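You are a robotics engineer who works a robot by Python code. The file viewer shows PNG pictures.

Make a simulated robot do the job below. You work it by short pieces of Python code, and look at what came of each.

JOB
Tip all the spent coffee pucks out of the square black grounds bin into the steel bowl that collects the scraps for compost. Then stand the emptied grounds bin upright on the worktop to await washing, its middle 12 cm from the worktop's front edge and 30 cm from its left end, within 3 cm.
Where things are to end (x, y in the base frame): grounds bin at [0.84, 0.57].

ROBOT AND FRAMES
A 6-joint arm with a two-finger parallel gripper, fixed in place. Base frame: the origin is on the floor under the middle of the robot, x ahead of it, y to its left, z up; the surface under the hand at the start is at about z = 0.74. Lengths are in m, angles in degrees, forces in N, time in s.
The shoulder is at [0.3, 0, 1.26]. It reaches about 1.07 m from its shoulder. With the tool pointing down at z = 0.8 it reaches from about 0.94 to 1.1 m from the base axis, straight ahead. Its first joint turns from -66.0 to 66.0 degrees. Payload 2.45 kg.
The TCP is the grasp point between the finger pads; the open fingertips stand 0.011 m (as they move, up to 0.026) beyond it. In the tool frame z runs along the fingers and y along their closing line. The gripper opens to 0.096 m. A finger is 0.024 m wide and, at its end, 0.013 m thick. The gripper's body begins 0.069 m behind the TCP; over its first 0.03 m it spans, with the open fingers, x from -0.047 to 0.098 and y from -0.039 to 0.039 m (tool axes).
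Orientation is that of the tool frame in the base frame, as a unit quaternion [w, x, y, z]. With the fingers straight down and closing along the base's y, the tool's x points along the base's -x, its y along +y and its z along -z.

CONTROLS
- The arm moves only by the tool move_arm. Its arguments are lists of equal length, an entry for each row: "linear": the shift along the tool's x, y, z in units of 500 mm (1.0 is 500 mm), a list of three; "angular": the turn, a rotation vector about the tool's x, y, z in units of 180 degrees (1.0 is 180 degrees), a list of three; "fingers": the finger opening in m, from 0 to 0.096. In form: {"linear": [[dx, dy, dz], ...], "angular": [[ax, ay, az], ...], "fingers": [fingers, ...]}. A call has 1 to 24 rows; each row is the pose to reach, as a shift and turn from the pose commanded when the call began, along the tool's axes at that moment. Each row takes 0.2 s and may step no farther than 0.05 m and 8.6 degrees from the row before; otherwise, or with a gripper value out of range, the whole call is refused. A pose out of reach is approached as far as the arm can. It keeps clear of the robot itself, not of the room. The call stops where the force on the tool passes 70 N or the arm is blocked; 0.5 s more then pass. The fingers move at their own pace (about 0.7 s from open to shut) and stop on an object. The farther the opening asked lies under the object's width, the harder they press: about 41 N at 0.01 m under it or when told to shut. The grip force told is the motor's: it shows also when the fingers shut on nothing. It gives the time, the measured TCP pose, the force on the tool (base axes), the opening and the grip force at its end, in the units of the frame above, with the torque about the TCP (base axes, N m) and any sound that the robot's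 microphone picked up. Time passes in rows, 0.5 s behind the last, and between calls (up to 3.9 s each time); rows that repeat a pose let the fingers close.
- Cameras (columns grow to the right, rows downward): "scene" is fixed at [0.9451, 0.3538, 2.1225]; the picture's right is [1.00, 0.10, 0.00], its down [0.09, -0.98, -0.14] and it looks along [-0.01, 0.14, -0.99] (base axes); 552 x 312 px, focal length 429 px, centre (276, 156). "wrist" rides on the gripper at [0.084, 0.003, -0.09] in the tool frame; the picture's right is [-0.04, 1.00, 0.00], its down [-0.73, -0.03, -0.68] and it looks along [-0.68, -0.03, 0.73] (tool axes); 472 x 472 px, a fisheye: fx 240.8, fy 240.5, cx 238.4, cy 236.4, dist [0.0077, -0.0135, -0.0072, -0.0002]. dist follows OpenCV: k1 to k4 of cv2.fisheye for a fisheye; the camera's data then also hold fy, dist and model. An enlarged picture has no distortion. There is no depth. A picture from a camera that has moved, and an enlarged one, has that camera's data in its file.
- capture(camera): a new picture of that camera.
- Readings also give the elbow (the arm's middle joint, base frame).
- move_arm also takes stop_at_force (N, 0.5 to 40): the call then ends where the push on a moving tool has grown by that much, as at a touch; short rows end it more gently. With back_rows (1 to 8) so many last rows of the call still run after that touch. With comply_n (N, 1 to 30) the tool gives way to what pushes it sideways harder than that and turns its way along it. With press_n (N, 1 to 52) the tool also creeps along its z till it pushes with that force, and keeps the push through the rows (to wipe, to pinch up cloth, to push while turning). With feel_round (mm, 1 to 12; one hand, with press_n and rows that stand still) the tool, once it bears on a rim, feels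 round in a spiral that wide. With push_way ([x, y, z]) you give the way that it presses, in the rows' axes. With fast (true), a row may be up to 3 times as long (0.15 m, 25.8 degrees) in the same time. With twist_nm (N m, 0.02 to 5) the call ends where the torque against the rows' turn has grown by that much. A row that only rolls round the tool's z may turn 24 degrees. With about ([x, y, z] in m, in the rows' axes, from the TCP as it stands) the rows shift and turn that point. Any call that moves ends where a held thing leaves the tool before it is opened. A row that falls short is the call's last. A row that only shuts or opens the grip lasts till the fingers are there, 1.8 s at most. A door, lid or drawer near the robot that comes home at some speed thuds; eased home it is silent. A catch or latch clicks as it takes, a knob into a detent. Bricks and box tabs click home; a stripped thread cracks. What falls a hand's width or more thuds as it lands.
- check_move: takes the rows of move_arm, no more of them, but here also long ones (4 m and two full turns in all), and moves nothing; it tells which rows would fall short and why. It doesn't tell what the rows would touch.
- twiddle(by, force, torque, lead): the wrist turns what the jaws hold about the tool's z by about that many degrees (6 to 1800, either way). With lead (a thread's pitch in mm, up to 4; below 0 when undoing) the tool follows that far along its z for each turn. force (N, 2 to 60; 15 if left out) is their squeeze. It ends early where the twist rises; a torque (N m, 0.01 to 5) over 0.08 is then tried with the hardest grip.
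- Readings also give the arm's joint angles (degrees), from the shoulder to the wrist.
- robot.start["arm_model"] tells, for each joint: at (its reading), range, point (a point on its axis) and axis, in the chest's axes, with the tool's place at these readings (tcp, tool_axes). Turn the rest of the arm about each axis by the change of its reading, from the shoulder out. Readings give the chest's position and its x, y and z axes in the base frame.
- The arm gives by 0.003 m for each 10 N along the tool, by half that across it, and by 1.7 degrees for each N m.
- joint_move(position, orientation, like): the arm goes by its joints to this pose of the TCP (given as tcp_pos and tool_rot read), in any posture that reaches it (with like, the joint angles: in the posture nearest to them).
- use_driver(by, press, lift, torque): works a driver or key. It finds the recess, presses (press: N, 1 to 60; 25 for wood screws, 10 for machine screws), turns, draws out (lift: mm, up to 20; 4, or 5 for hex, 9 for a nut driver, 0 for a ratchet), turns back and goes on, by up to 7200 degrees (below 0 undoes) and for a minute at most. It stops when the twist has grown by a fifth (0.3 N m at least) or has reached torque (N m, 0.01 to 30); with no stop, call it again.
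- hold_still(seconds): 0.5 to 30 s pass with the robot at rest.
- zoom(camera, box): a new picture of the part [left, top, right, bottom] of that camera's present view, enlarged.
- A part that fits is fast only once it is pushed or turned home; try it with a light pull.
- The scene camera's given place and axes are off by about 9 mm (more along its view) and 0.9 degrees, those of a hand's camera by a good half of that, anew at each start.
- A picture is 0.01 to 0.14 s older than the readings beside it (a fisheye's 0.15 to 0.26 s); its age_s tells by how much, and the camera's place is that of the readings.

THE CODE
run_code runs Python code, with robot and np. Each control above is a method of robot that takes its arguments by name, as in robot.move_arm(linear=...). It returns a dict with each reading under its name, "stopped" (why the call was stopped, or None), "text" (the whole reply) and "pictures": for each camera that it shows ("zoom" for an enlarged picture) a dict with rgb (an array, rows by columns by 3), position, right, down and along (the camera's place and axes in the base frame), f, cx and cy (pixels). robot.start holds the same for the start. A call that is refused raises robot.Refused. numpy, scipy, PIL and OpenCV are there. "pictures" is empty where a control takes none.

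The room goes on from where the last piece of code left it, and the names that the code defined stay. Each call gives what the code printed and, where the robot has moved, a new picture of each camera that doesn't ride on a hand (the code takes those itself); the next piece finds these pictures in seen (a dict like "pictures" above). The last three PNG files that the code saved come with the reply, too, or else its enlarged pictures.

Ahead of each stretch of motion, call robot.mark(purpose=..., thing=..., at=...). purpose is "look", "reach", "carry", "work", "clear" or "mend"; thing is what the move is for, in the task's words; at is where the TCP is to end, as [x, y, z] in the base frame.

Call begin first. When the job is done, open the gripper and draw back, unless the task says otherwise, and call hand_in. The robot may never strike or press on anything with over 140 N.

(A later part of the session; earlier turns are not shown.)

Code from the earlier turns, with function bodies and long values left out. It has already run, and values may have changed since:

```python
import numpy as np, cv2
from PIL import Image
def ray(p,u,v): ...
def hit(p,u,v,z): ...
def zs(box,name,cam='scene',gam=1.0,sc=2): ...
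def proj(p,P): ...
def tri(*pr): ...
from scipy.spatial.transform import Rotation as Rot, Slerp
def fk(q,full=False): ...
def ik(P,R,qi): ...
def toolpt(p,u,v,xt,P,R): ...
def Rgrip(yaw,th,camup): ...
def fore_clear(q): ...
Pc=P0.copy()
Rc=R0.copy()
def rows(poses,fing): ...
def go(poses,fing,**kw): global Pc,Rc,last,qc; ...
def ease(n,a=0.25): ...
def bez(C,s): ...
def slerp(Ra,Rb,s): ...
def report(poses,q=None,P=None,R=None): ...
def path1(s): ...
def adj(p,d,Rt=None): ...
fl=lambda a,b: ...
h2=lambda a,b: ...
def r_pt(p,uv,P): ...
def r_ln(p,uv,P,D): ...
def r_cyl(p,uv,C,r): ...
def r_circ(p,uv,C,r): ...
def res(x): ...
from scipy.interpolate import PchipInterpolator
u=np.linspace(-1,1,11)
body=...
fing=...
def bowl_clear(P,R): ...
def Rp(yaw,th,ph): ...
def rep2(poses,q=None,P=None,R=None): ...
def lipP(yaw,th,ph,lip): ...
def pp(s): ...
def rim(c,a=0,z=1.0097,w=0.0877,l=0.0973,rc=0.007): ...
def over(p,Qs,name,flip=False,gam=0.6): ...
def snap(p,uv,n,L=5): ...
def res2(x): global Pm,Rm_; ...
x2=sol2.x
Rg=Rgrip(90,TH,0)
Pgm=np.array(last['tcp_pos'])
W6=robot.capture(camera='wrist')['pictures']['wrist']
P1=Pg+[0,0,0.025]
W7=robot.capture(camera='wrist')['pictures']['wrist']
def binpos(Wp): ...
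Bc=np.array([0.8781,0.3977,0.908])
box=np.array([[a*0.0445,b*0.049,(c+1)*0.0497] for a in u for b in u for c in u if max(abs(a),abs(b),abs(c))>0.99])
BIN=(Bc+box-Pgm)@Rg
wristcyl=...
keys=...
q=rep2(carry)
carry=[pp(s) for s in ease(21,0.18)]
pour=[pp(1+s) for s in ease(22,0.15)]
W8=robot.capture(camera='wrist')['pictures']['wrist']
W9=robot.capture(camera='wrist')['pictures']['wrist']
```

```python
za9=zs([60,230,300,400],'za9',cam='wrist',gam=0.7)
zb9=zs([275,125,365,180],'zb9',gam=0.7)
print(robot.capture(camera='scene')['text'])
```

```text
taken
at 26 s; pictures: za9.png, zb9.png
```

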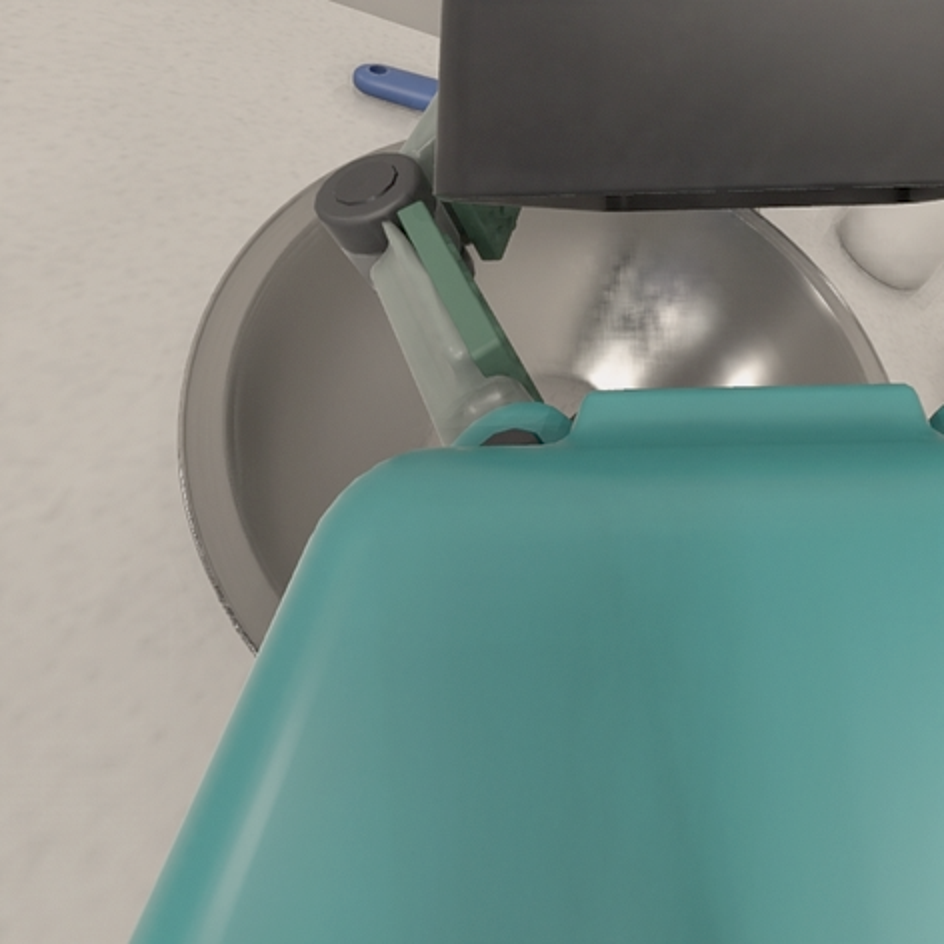

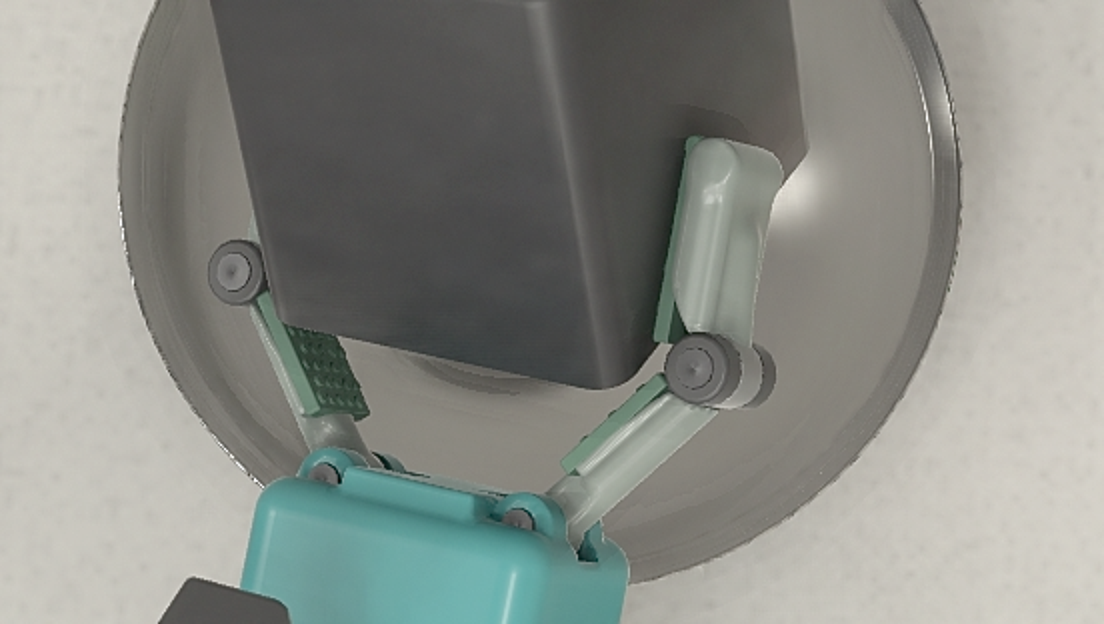

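```python
back=[pp(2-s) for s in ease(18,0.15)]
seq=[(Pc,Rc)]+back
st=max(np.degrees(Rot.from_matrix(a[1].T@b[1]).magnitude()) for a,b in zip(seq,seq[1:]));print(st);assert st<8.6
robot.mark(purpose='carry',thing='grounds bin',at=back[-1][0].tolist())
go(back,0.0)
W10=robot.capture(camera='wrist')['pictures']['wrist'];print(binpos(W10))
Image.fromarray(W10['rgb'][::-1,::-1]).resize((944,944),Image.BICUBIC).save('w.png')
zs10=zs([215,80,385,190],'zs10',gam=0.7)
```

```text
8.034941752705235
clock: 30.1
tcp_pos: [0.9104, 0.5906, 1.104]
tool_rot: [0.191, -0.243, 0.818, 0.484]
ft_force: [-0.1, 0.3, -1.3]
torque: [0.0, 0.0, 0.01]
grip_width: 0.0882
gripper_force: 40.5
joint angles: [-33.7, 50.1, 0.0, 76.5, 44.7, -79.9, 12.3]
elbow: [0.6062, 0.2021, 1.0077]
joints allow a turn about the tool's z of: [160.0, -180.0]
chest position: [0.3024, 0.0019, 1.2583]
chest axes: [[1.0, 0.0, -0.002], [0.0, 1.0, -0.0009], [0.002, 0.0009, 1.0]]
[ 52.1   59.35 263.15 348.75 128.8 ]
at 30 s; pictures: scene, w.png, zs10.png
```

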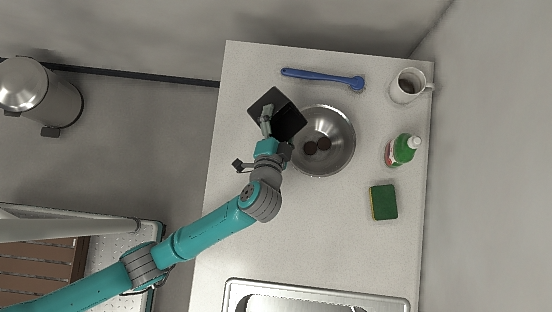

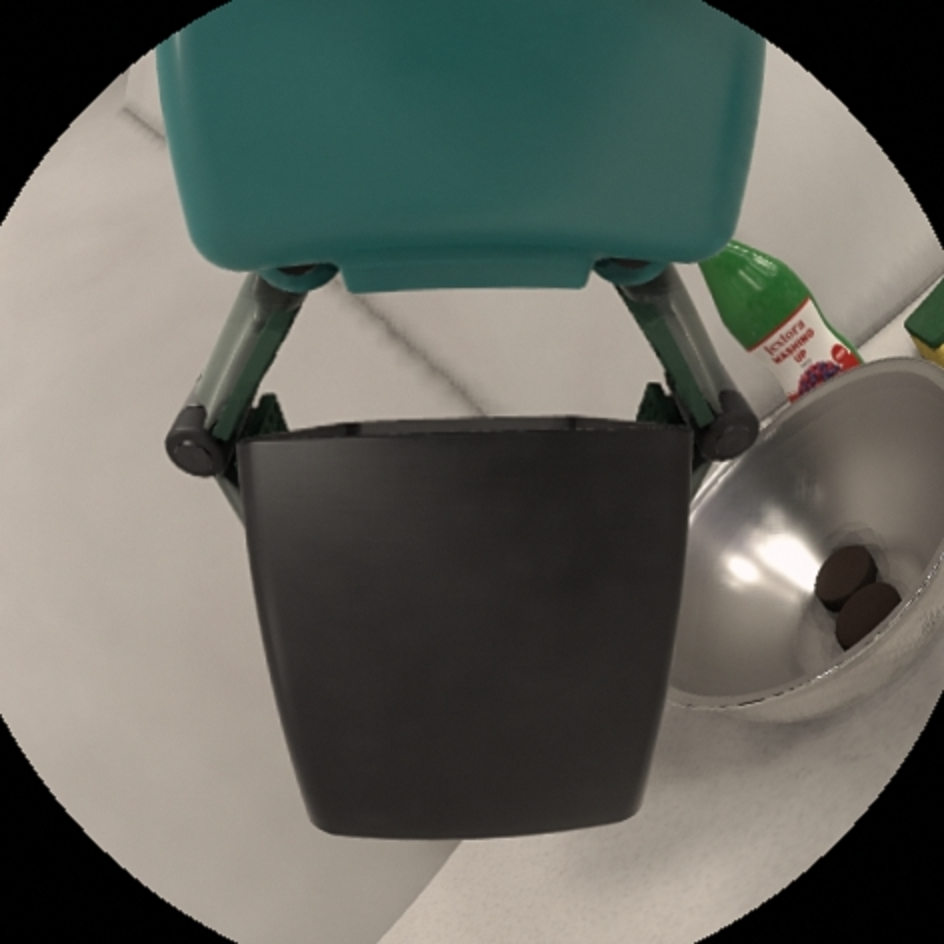

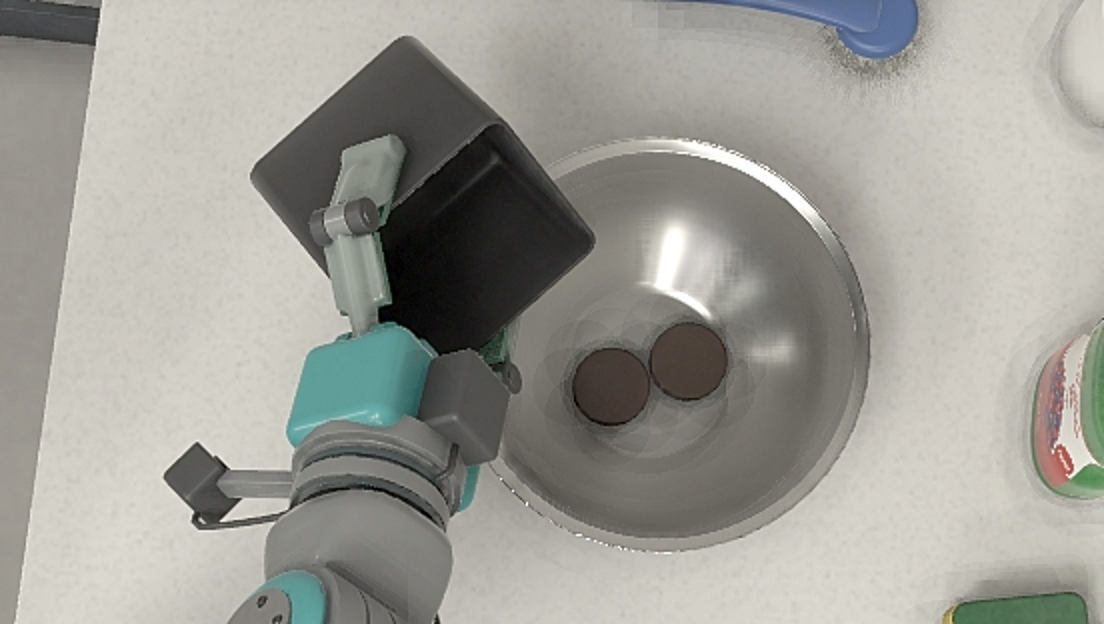

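```python
Pp=np.array([0.8392,0.5612,0.9965]);Pa,Ra=Pc.copy(),Rc.copy()
k2=np.array([[0,*Pa,85,27,52],[0.3,0.872,0.580,1.098,87,38,27],[0.6,0.844,0.566,1.066,89.5,48,4],[0.8,0.8395,0.562,1.03,90,50,0],[1,*Pp,90,50,0]])
sp2=PchipInterpolator(k2[:,0],k2[:,1:])
place=[(sp2(s)[:3],Rp(*sp2(s)[3:])) for s in ease(17,0.25)]
rep2(place)
assert min(bowl_clear(*p) for p in place)>0.015
robot.mark(purpose='carry',thing='grounds bin',at=[0.8392,0.5612,0.990])
r=go(place,0.0)
if r['stopped'] is None:
    go([(Pp-[0,0,d],Rg) for d in (0.003,0.0055,0.0075,0.0095,0.0115)],0.0,stop_at_force=4)
W11=robot.capture(camera='wrist')['pictures']['wrist'];print(binpos(W11))
Image.fromarray(W11['rgb'][::-1,::-1]).resize((944,944),Image.BICUBIC).save('w.png')
zs11=zs([200,90,370,190],'zs11',gam=0.6)
```

```text
[0.908 0.59  1.103] d 0.001 0.9 q [-34.  50.  76.  45. -80.  11.] e 0.0 fc 0.117 bowl 0.028 low 1.008 tilt 45 lip [0.967 0.59  1.089]
[0.904 0.589 1.103] d 0.004 2.7 q [-34.  50.  77.  44. -81.   9.] e 0.0 fc 0.118 bowl 0.028 low 1.006 tilt 43 lip [0.963 0.59  1.091]
[0.898 0.588 1.102] d 0.006 4.4 q [-34.  50.  78.  43. -83.   6.] e 0.0 fc 0.119 bowl 0.028 low 1.005 tilt 39 lip [0.958 0.591 1.094]
[0.89  0.586 1.101] d 0.009 6.2 q [-35.  50.  79.  41. -86.   2.] e 0.0 fc 0.121 bowl 0.028 low 1.003 tilt 34 lip [0.95  0.592 1.097]
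[0.88  0.583 1.1  ] d 0.01 7.3 q [-35.  50.  80.  39. -89.  -4.] e 0.0 fc 0.123 bowl 0.028 low 1.001 tilt 28 lip [0.94  0.593 1.101]
[0.872 0.58  1.098] d 0.009 7.2 q [-36.  50.  81.  38. -92. -10.] e 0.0 fc 0.125 bowl 0.029 low 1.0 tilt 22 lip [0.93  0.595 1.103]
[0.863 0.576 1.093] d 0.011 7.9 q [-36.  50.  81.  36. -95. -16.] e 0.0 fc 0.127 bowl 0.029 low 0.998 tilt 16 lip [0.919 0.597 1.102]
[0.854 0.572 1.085] d 0.013 8.2 q [-37.  50.  82.  35. -98. -23.] e 0.0 fc 0.128 bowl 0.03 low 0.993 tilt 10 lip [0.907 0.598 1.098]
[0.847 0.568 1.074] d 0.013 6.8 q [ -37.   49.   83.   33. -100.  -30.] e 0.0 fc 0.129 bowl 0.032 low 0.986 tilt 6 lip [0.897 0.599 1.089]
[0.843 0.566 1.063] d 0.012 4.0 q [ -38.   49.   83.   32. -101.  -33.] e 0.0 fc 0.129 bowl 0.034 low 0.978 tilt 3 lip [0.89  0.6   1.079]
[0.841 0.564 1.05 ] d 0.014 2.6 q [ -38.   48.   83.   32. -101.  -36.] e 0.0 fc 0.127 bowl 0.034 low 0.966 tilt 1 lip [0.887 0.6   1.066]
[0.84  0.562 1.035] d 0.015 1.5 q [ -38.   47.   83.   31. -100.  -38.] e 0.0 fc 0.125 bowl 0.029 low 0.952 tilt 0 lip [0.884 0.599 1.051]
[0.839 0.562 1.021] d 0.014 0.1 q [-38.  46.  82.  31. -99. -39.] e 0.0 fc 0.122 bowl 0.024 low 0.938 tilt 0 lip [0.884 0.599 1.038]
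[0.839 0.561 1.01 ] d 0.011 0.0 q [-38.  45.  82.  31. -98. -40.] e 0.0 fc 0.12 bowl 0.022 low 0.927 tilt 0 lip [0.884 0.598 1.027]
[0.839 0.561 1.002] d 0.008 0.0 q [-38.  44.  82.  31. -98. -40.] e 0.0 fc 0.118 bowl 0.022 low 0.92 tilt 0 lip [0.884 0.598 1.019]
[0.839 0.561 0.998] d 0.004 0.0 q [-38.  44.  82.  31. -97. -40.] e 0.0 fc 0.117 bowl 0.021 low 0.915 tilt 0 lip [0.884 0.598 1.015]
[0.839 0.561 0.996] d 0.001 0.0 q [-38.  44.  82.  31. -97. -40.] e 0.0 fc 0.117 bowl 0.021 low 0.914 tilt 0 lip [0.884 0.598 1.013]
clock: 34.0
tcp_pos: [0.8399, 0.5606, 0.9966]
tool_rot: [0.242, -0.663, 0.666, 0.24]
ft_force: [-0.3, 0.0, -0.9]
torque: [0.04, -0.01, -0.05]
grip_width: 0.0882
gripper_force: 41.0
joint angles: [-37.9, 44.1, 0.0, 82.4, 30.6, -98.0, -39.9]
elbow: [0.5672, 0.2079, 0.9708]
joints allow a turn about the tool's z of: [210.0, -130.0]
chest position: [0.3023, 0.0019, 1.2583]
chest axes: [[1.0, 0.0, -0.0019], [0.0, 1.0, -0.0009], [0.0019, 0.0009, 1.0]]
clock: 35.6
tcp_pos: [0.8392, 0.5604, 0.9902]
tool_rot: [0.242, -0.663, 0.666, 0.24]
ft_force: [0.0, 0.1, 0.0]
torque: [0.03, -0.06, -0.02]
grip_width: 0.0882
gripper_force: 40.4
joint angles: [-37.9, 43.5, 0.0, 82.3, 30.5, -97.3, -40.2]
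elbow: [0.5638, 0.2052, 0.9651]
joints allow a turn about the tool's z of: [210.0, -130.0]
chest position: [0.3023, 0.0019, 1.2584]
chest axes: [[1.0, 0.0, -0.0019], [0.0, 1.0, -0.0009], [0.0019, 0.0009, 1.0]]
stopped in row 5: the force on the tool changed by as much as was asked; the commanded pose now lies on the row's line, as far along as the tool got
[ 52.25  59.35 263.15 348.75 128.35]
at 36 s; pictures: scene, w.png, zs11.png
```

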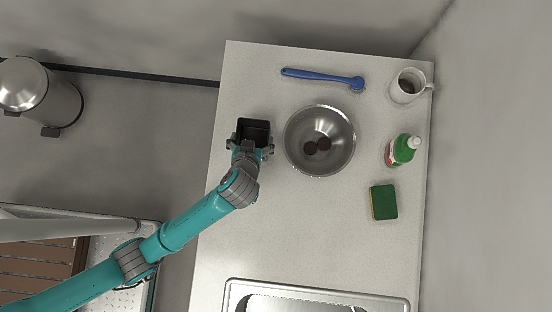

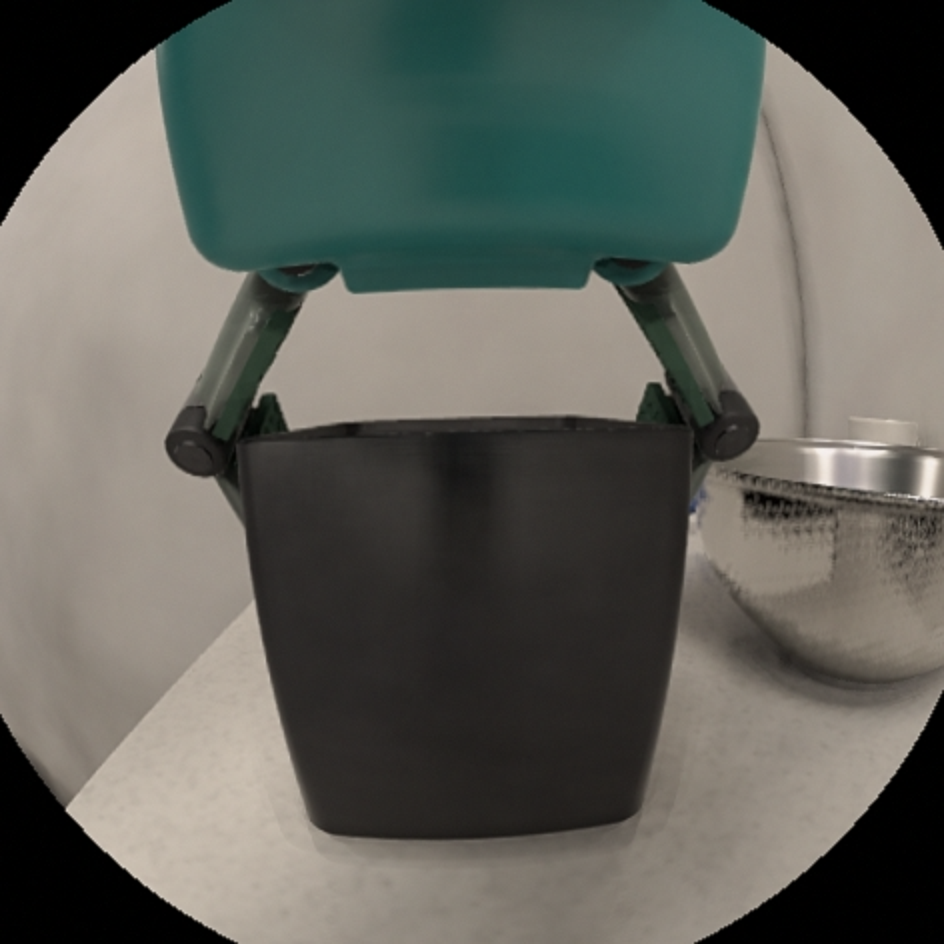

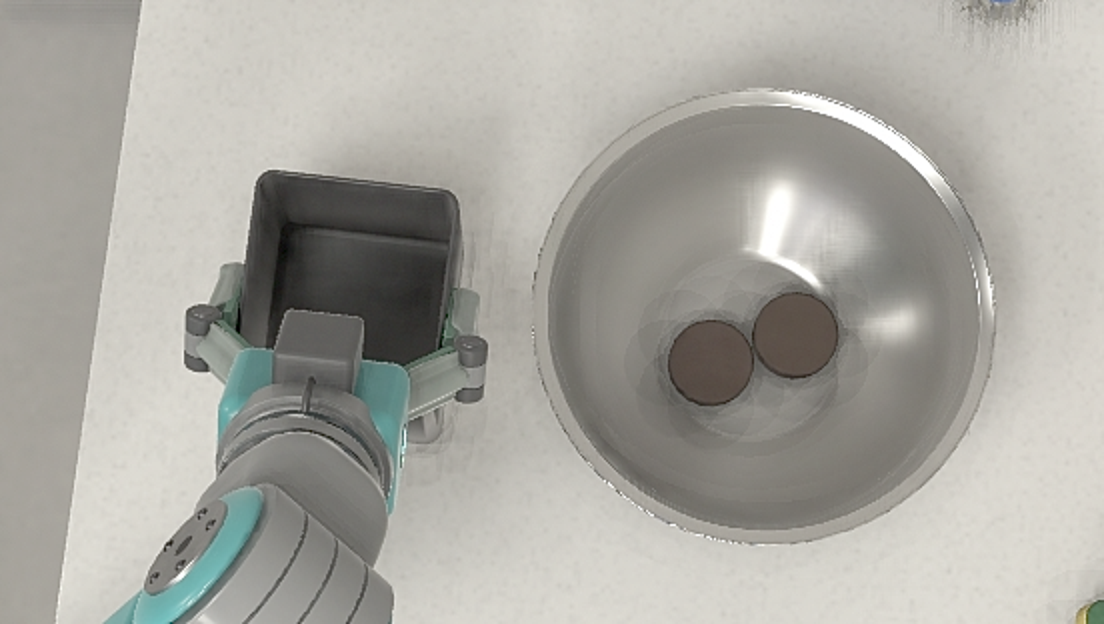

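```python
Pa,Ra=Pc.copy(),Rc.copy();Pe=Pa+[0,-0.115,0.095]
Re=Rgrip(90,44,0)
ret=[(bez([Pa,Pa+[0,-0.02,0.05],Pe],s),slerp(Ra,Re,max(0,(s-0.35)/0.65))) for s in ease(10,0.35)]
report(ret)
robot.mark(purpose='clear',thing='grounds bin',at=Pe.tolist())
go([(Pa,Ra)]+ret,0.096)
zE=zs([205,90,365,185],'zE',gam=0.6)
WE=robot.capture(camera='wrist')['pictures']['wrist']
Image.fromarray(WE['rgb'][::-1,::-1]).resize((944,944),Image.BICUBIC).save('w.png')
zE2=zs([180,30,450,312],'zE2')
```

```text
[0.839 0.559 0.992] d 0.002 0.0 q [-38.  44.  82.  31. -97. -40.] e 0.0 fc 0.115 low [0.777 0.558 0.975] wr [0.84 0.42 1.16]
[0.839 0.556 0.999] d 0.007 0.0 q [-38.  44.  83.  31. -98. -40.] e 0.0 fc 0.116 low [0.777 0.555 0.982] wr [0.84 0.41 1.17]
[0.839 0.55  1.01 ] d 0.013 0.0 q [-37.  44.  84.  31. -99. -39.] e 0.0 fc 0.117 low [0.777 0.548 0.993] wr [0.84 0.41 1.18]
[0.839 0.538 1.024] d 0.019 0.0 q [ -36.   44.   86.   32. -102.  -39.] e 0.0 fc 0.118 low [0.777 0.536 1.007] wr [0.84 0.4  1.19]
[0.839 0.522 1.039] d 0.022 1.4 q [ -35.   44.   89.   34. -103.  -38.] e 0.0 fc 0.115 low [0.777 0.521 1.022] wr [0.84 0.38 1.21]
[0.839 0.502 1.053] d 0.024 1.5 q [ -33.   43.   92.   36. -105.  -38.] e 0.0 fc 0.112 low [0.777 0.502 1.036] wr [0.84 0.35 1.22]
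[0.839 0.48  1.067] d 0.026 1.4 q [ -31.   43.   95.   38. -107.  -37.] e 0.0 fc 0.108 low [0.794 0.362 1.048] wr [0.84 0.33 1.23]
[0.839 0.461 1.077] d 0.021 1.0 q [ -29.   43.   97.   40. -108.  -37.] e 0.0 fc 0.104 low [0.794 0.343 1.056] wr [0.84 0.3  1.23]
[0.839 0.45  1.083] d 0.013 0.6 q [ -28.   42.   98.   42. -109.  -36.] e 0.0 fc 0.102 low [0.794 0.332 1.061] wr [0.84 0.29 1.24]
[0.839 0.445 1.085] d 0.005 0.2 q [ -28.   42.   99.   42. -109.  -36.] e 0.0 fc 0.101 low [0.884 0.328 1.063] wr [0.84 0.29 1.24]
clock: 38.6
tcp_pos: [0.8397, 0.4456, 1.0848]
tool_rot: [-0.273, 0.652, -0.65, -0.277]
ft_force: [-0.2, 0.4, 0.0]
torque: [0.0, -0.02, -0.02]
grip_width: 0.0959
gripper_force: 0.0
joint angles: [-28.0, 42.5, 0.0, 98.6, 42.4, -109.5, -36.0]
elbow: [0.5894, 0.1559, 0.9602]
joints allow a turn about the tool's z of: [200.0, -130.0]
chest position: [0.3023, 0.0017, 1.2584]
chest axes: [[1.0, 0.0, -0.0019], [0.0, 1.0, -0.0007], [0.0019, 0.0007, 1.0]]
at 39 s; pictures: scene, zE.png, w.png, zE2.png
```

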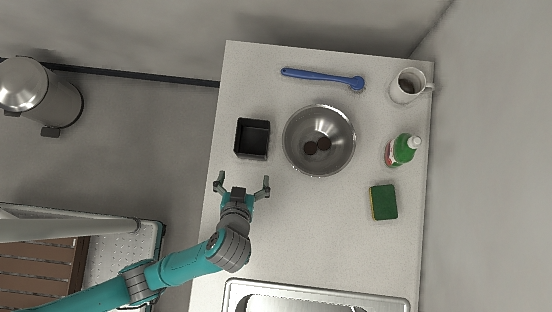

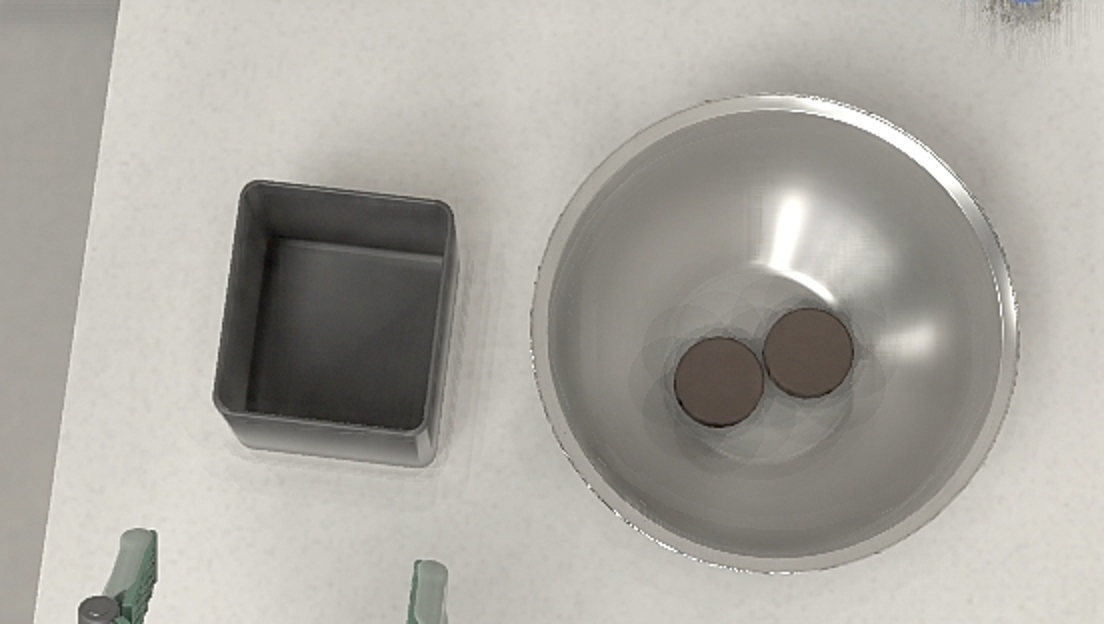

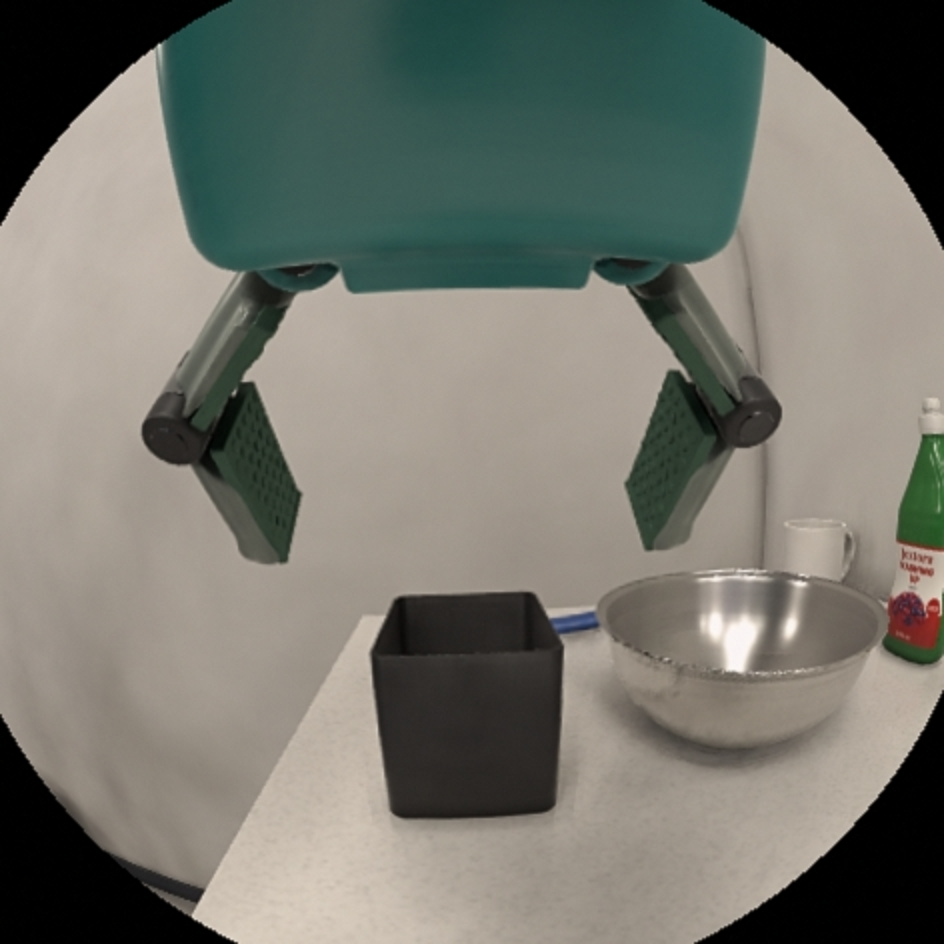

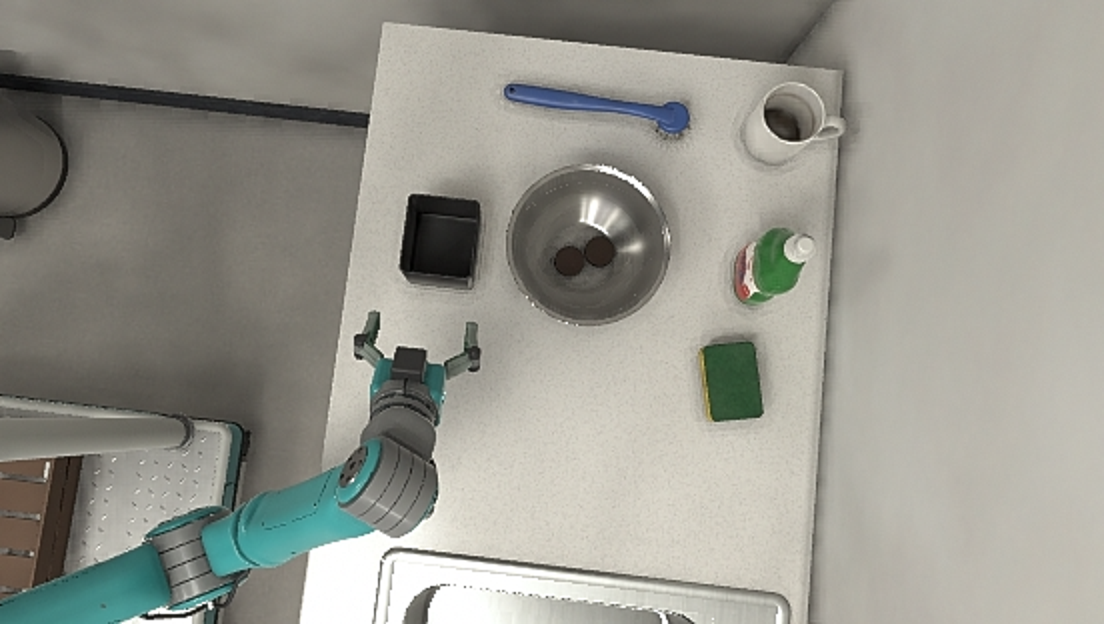

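```python
AE=adj(zE,x2[:6]);AE2=adj(zE2,x2[:6])
c=np.mean([hit(AE,a/2,b/2,1.007) for a,b in((246,184),(451,204),(424,428),(216,408))],0)
corner=hit(AE2,384/2,22/2,0.9075);edge=hit(AE,85/2,250/2,0.9075)
print('bin',c.round(3),'from front',(c[0]-edge[0]).round(3),'from left end',(corner[1]-c[1]).round(3))
print('bowl',hit(AE,775/2,333/2,0.990).round(3))
```

```text
bin [0.841 0.571 1.007] from front 0.122 from left end 0.304
bowl [1.021 0.583 0.99 ]
at 39 s; pictures: none, as the robot has not moved
```

Request:
hand_in()

```text
Handed in.
```

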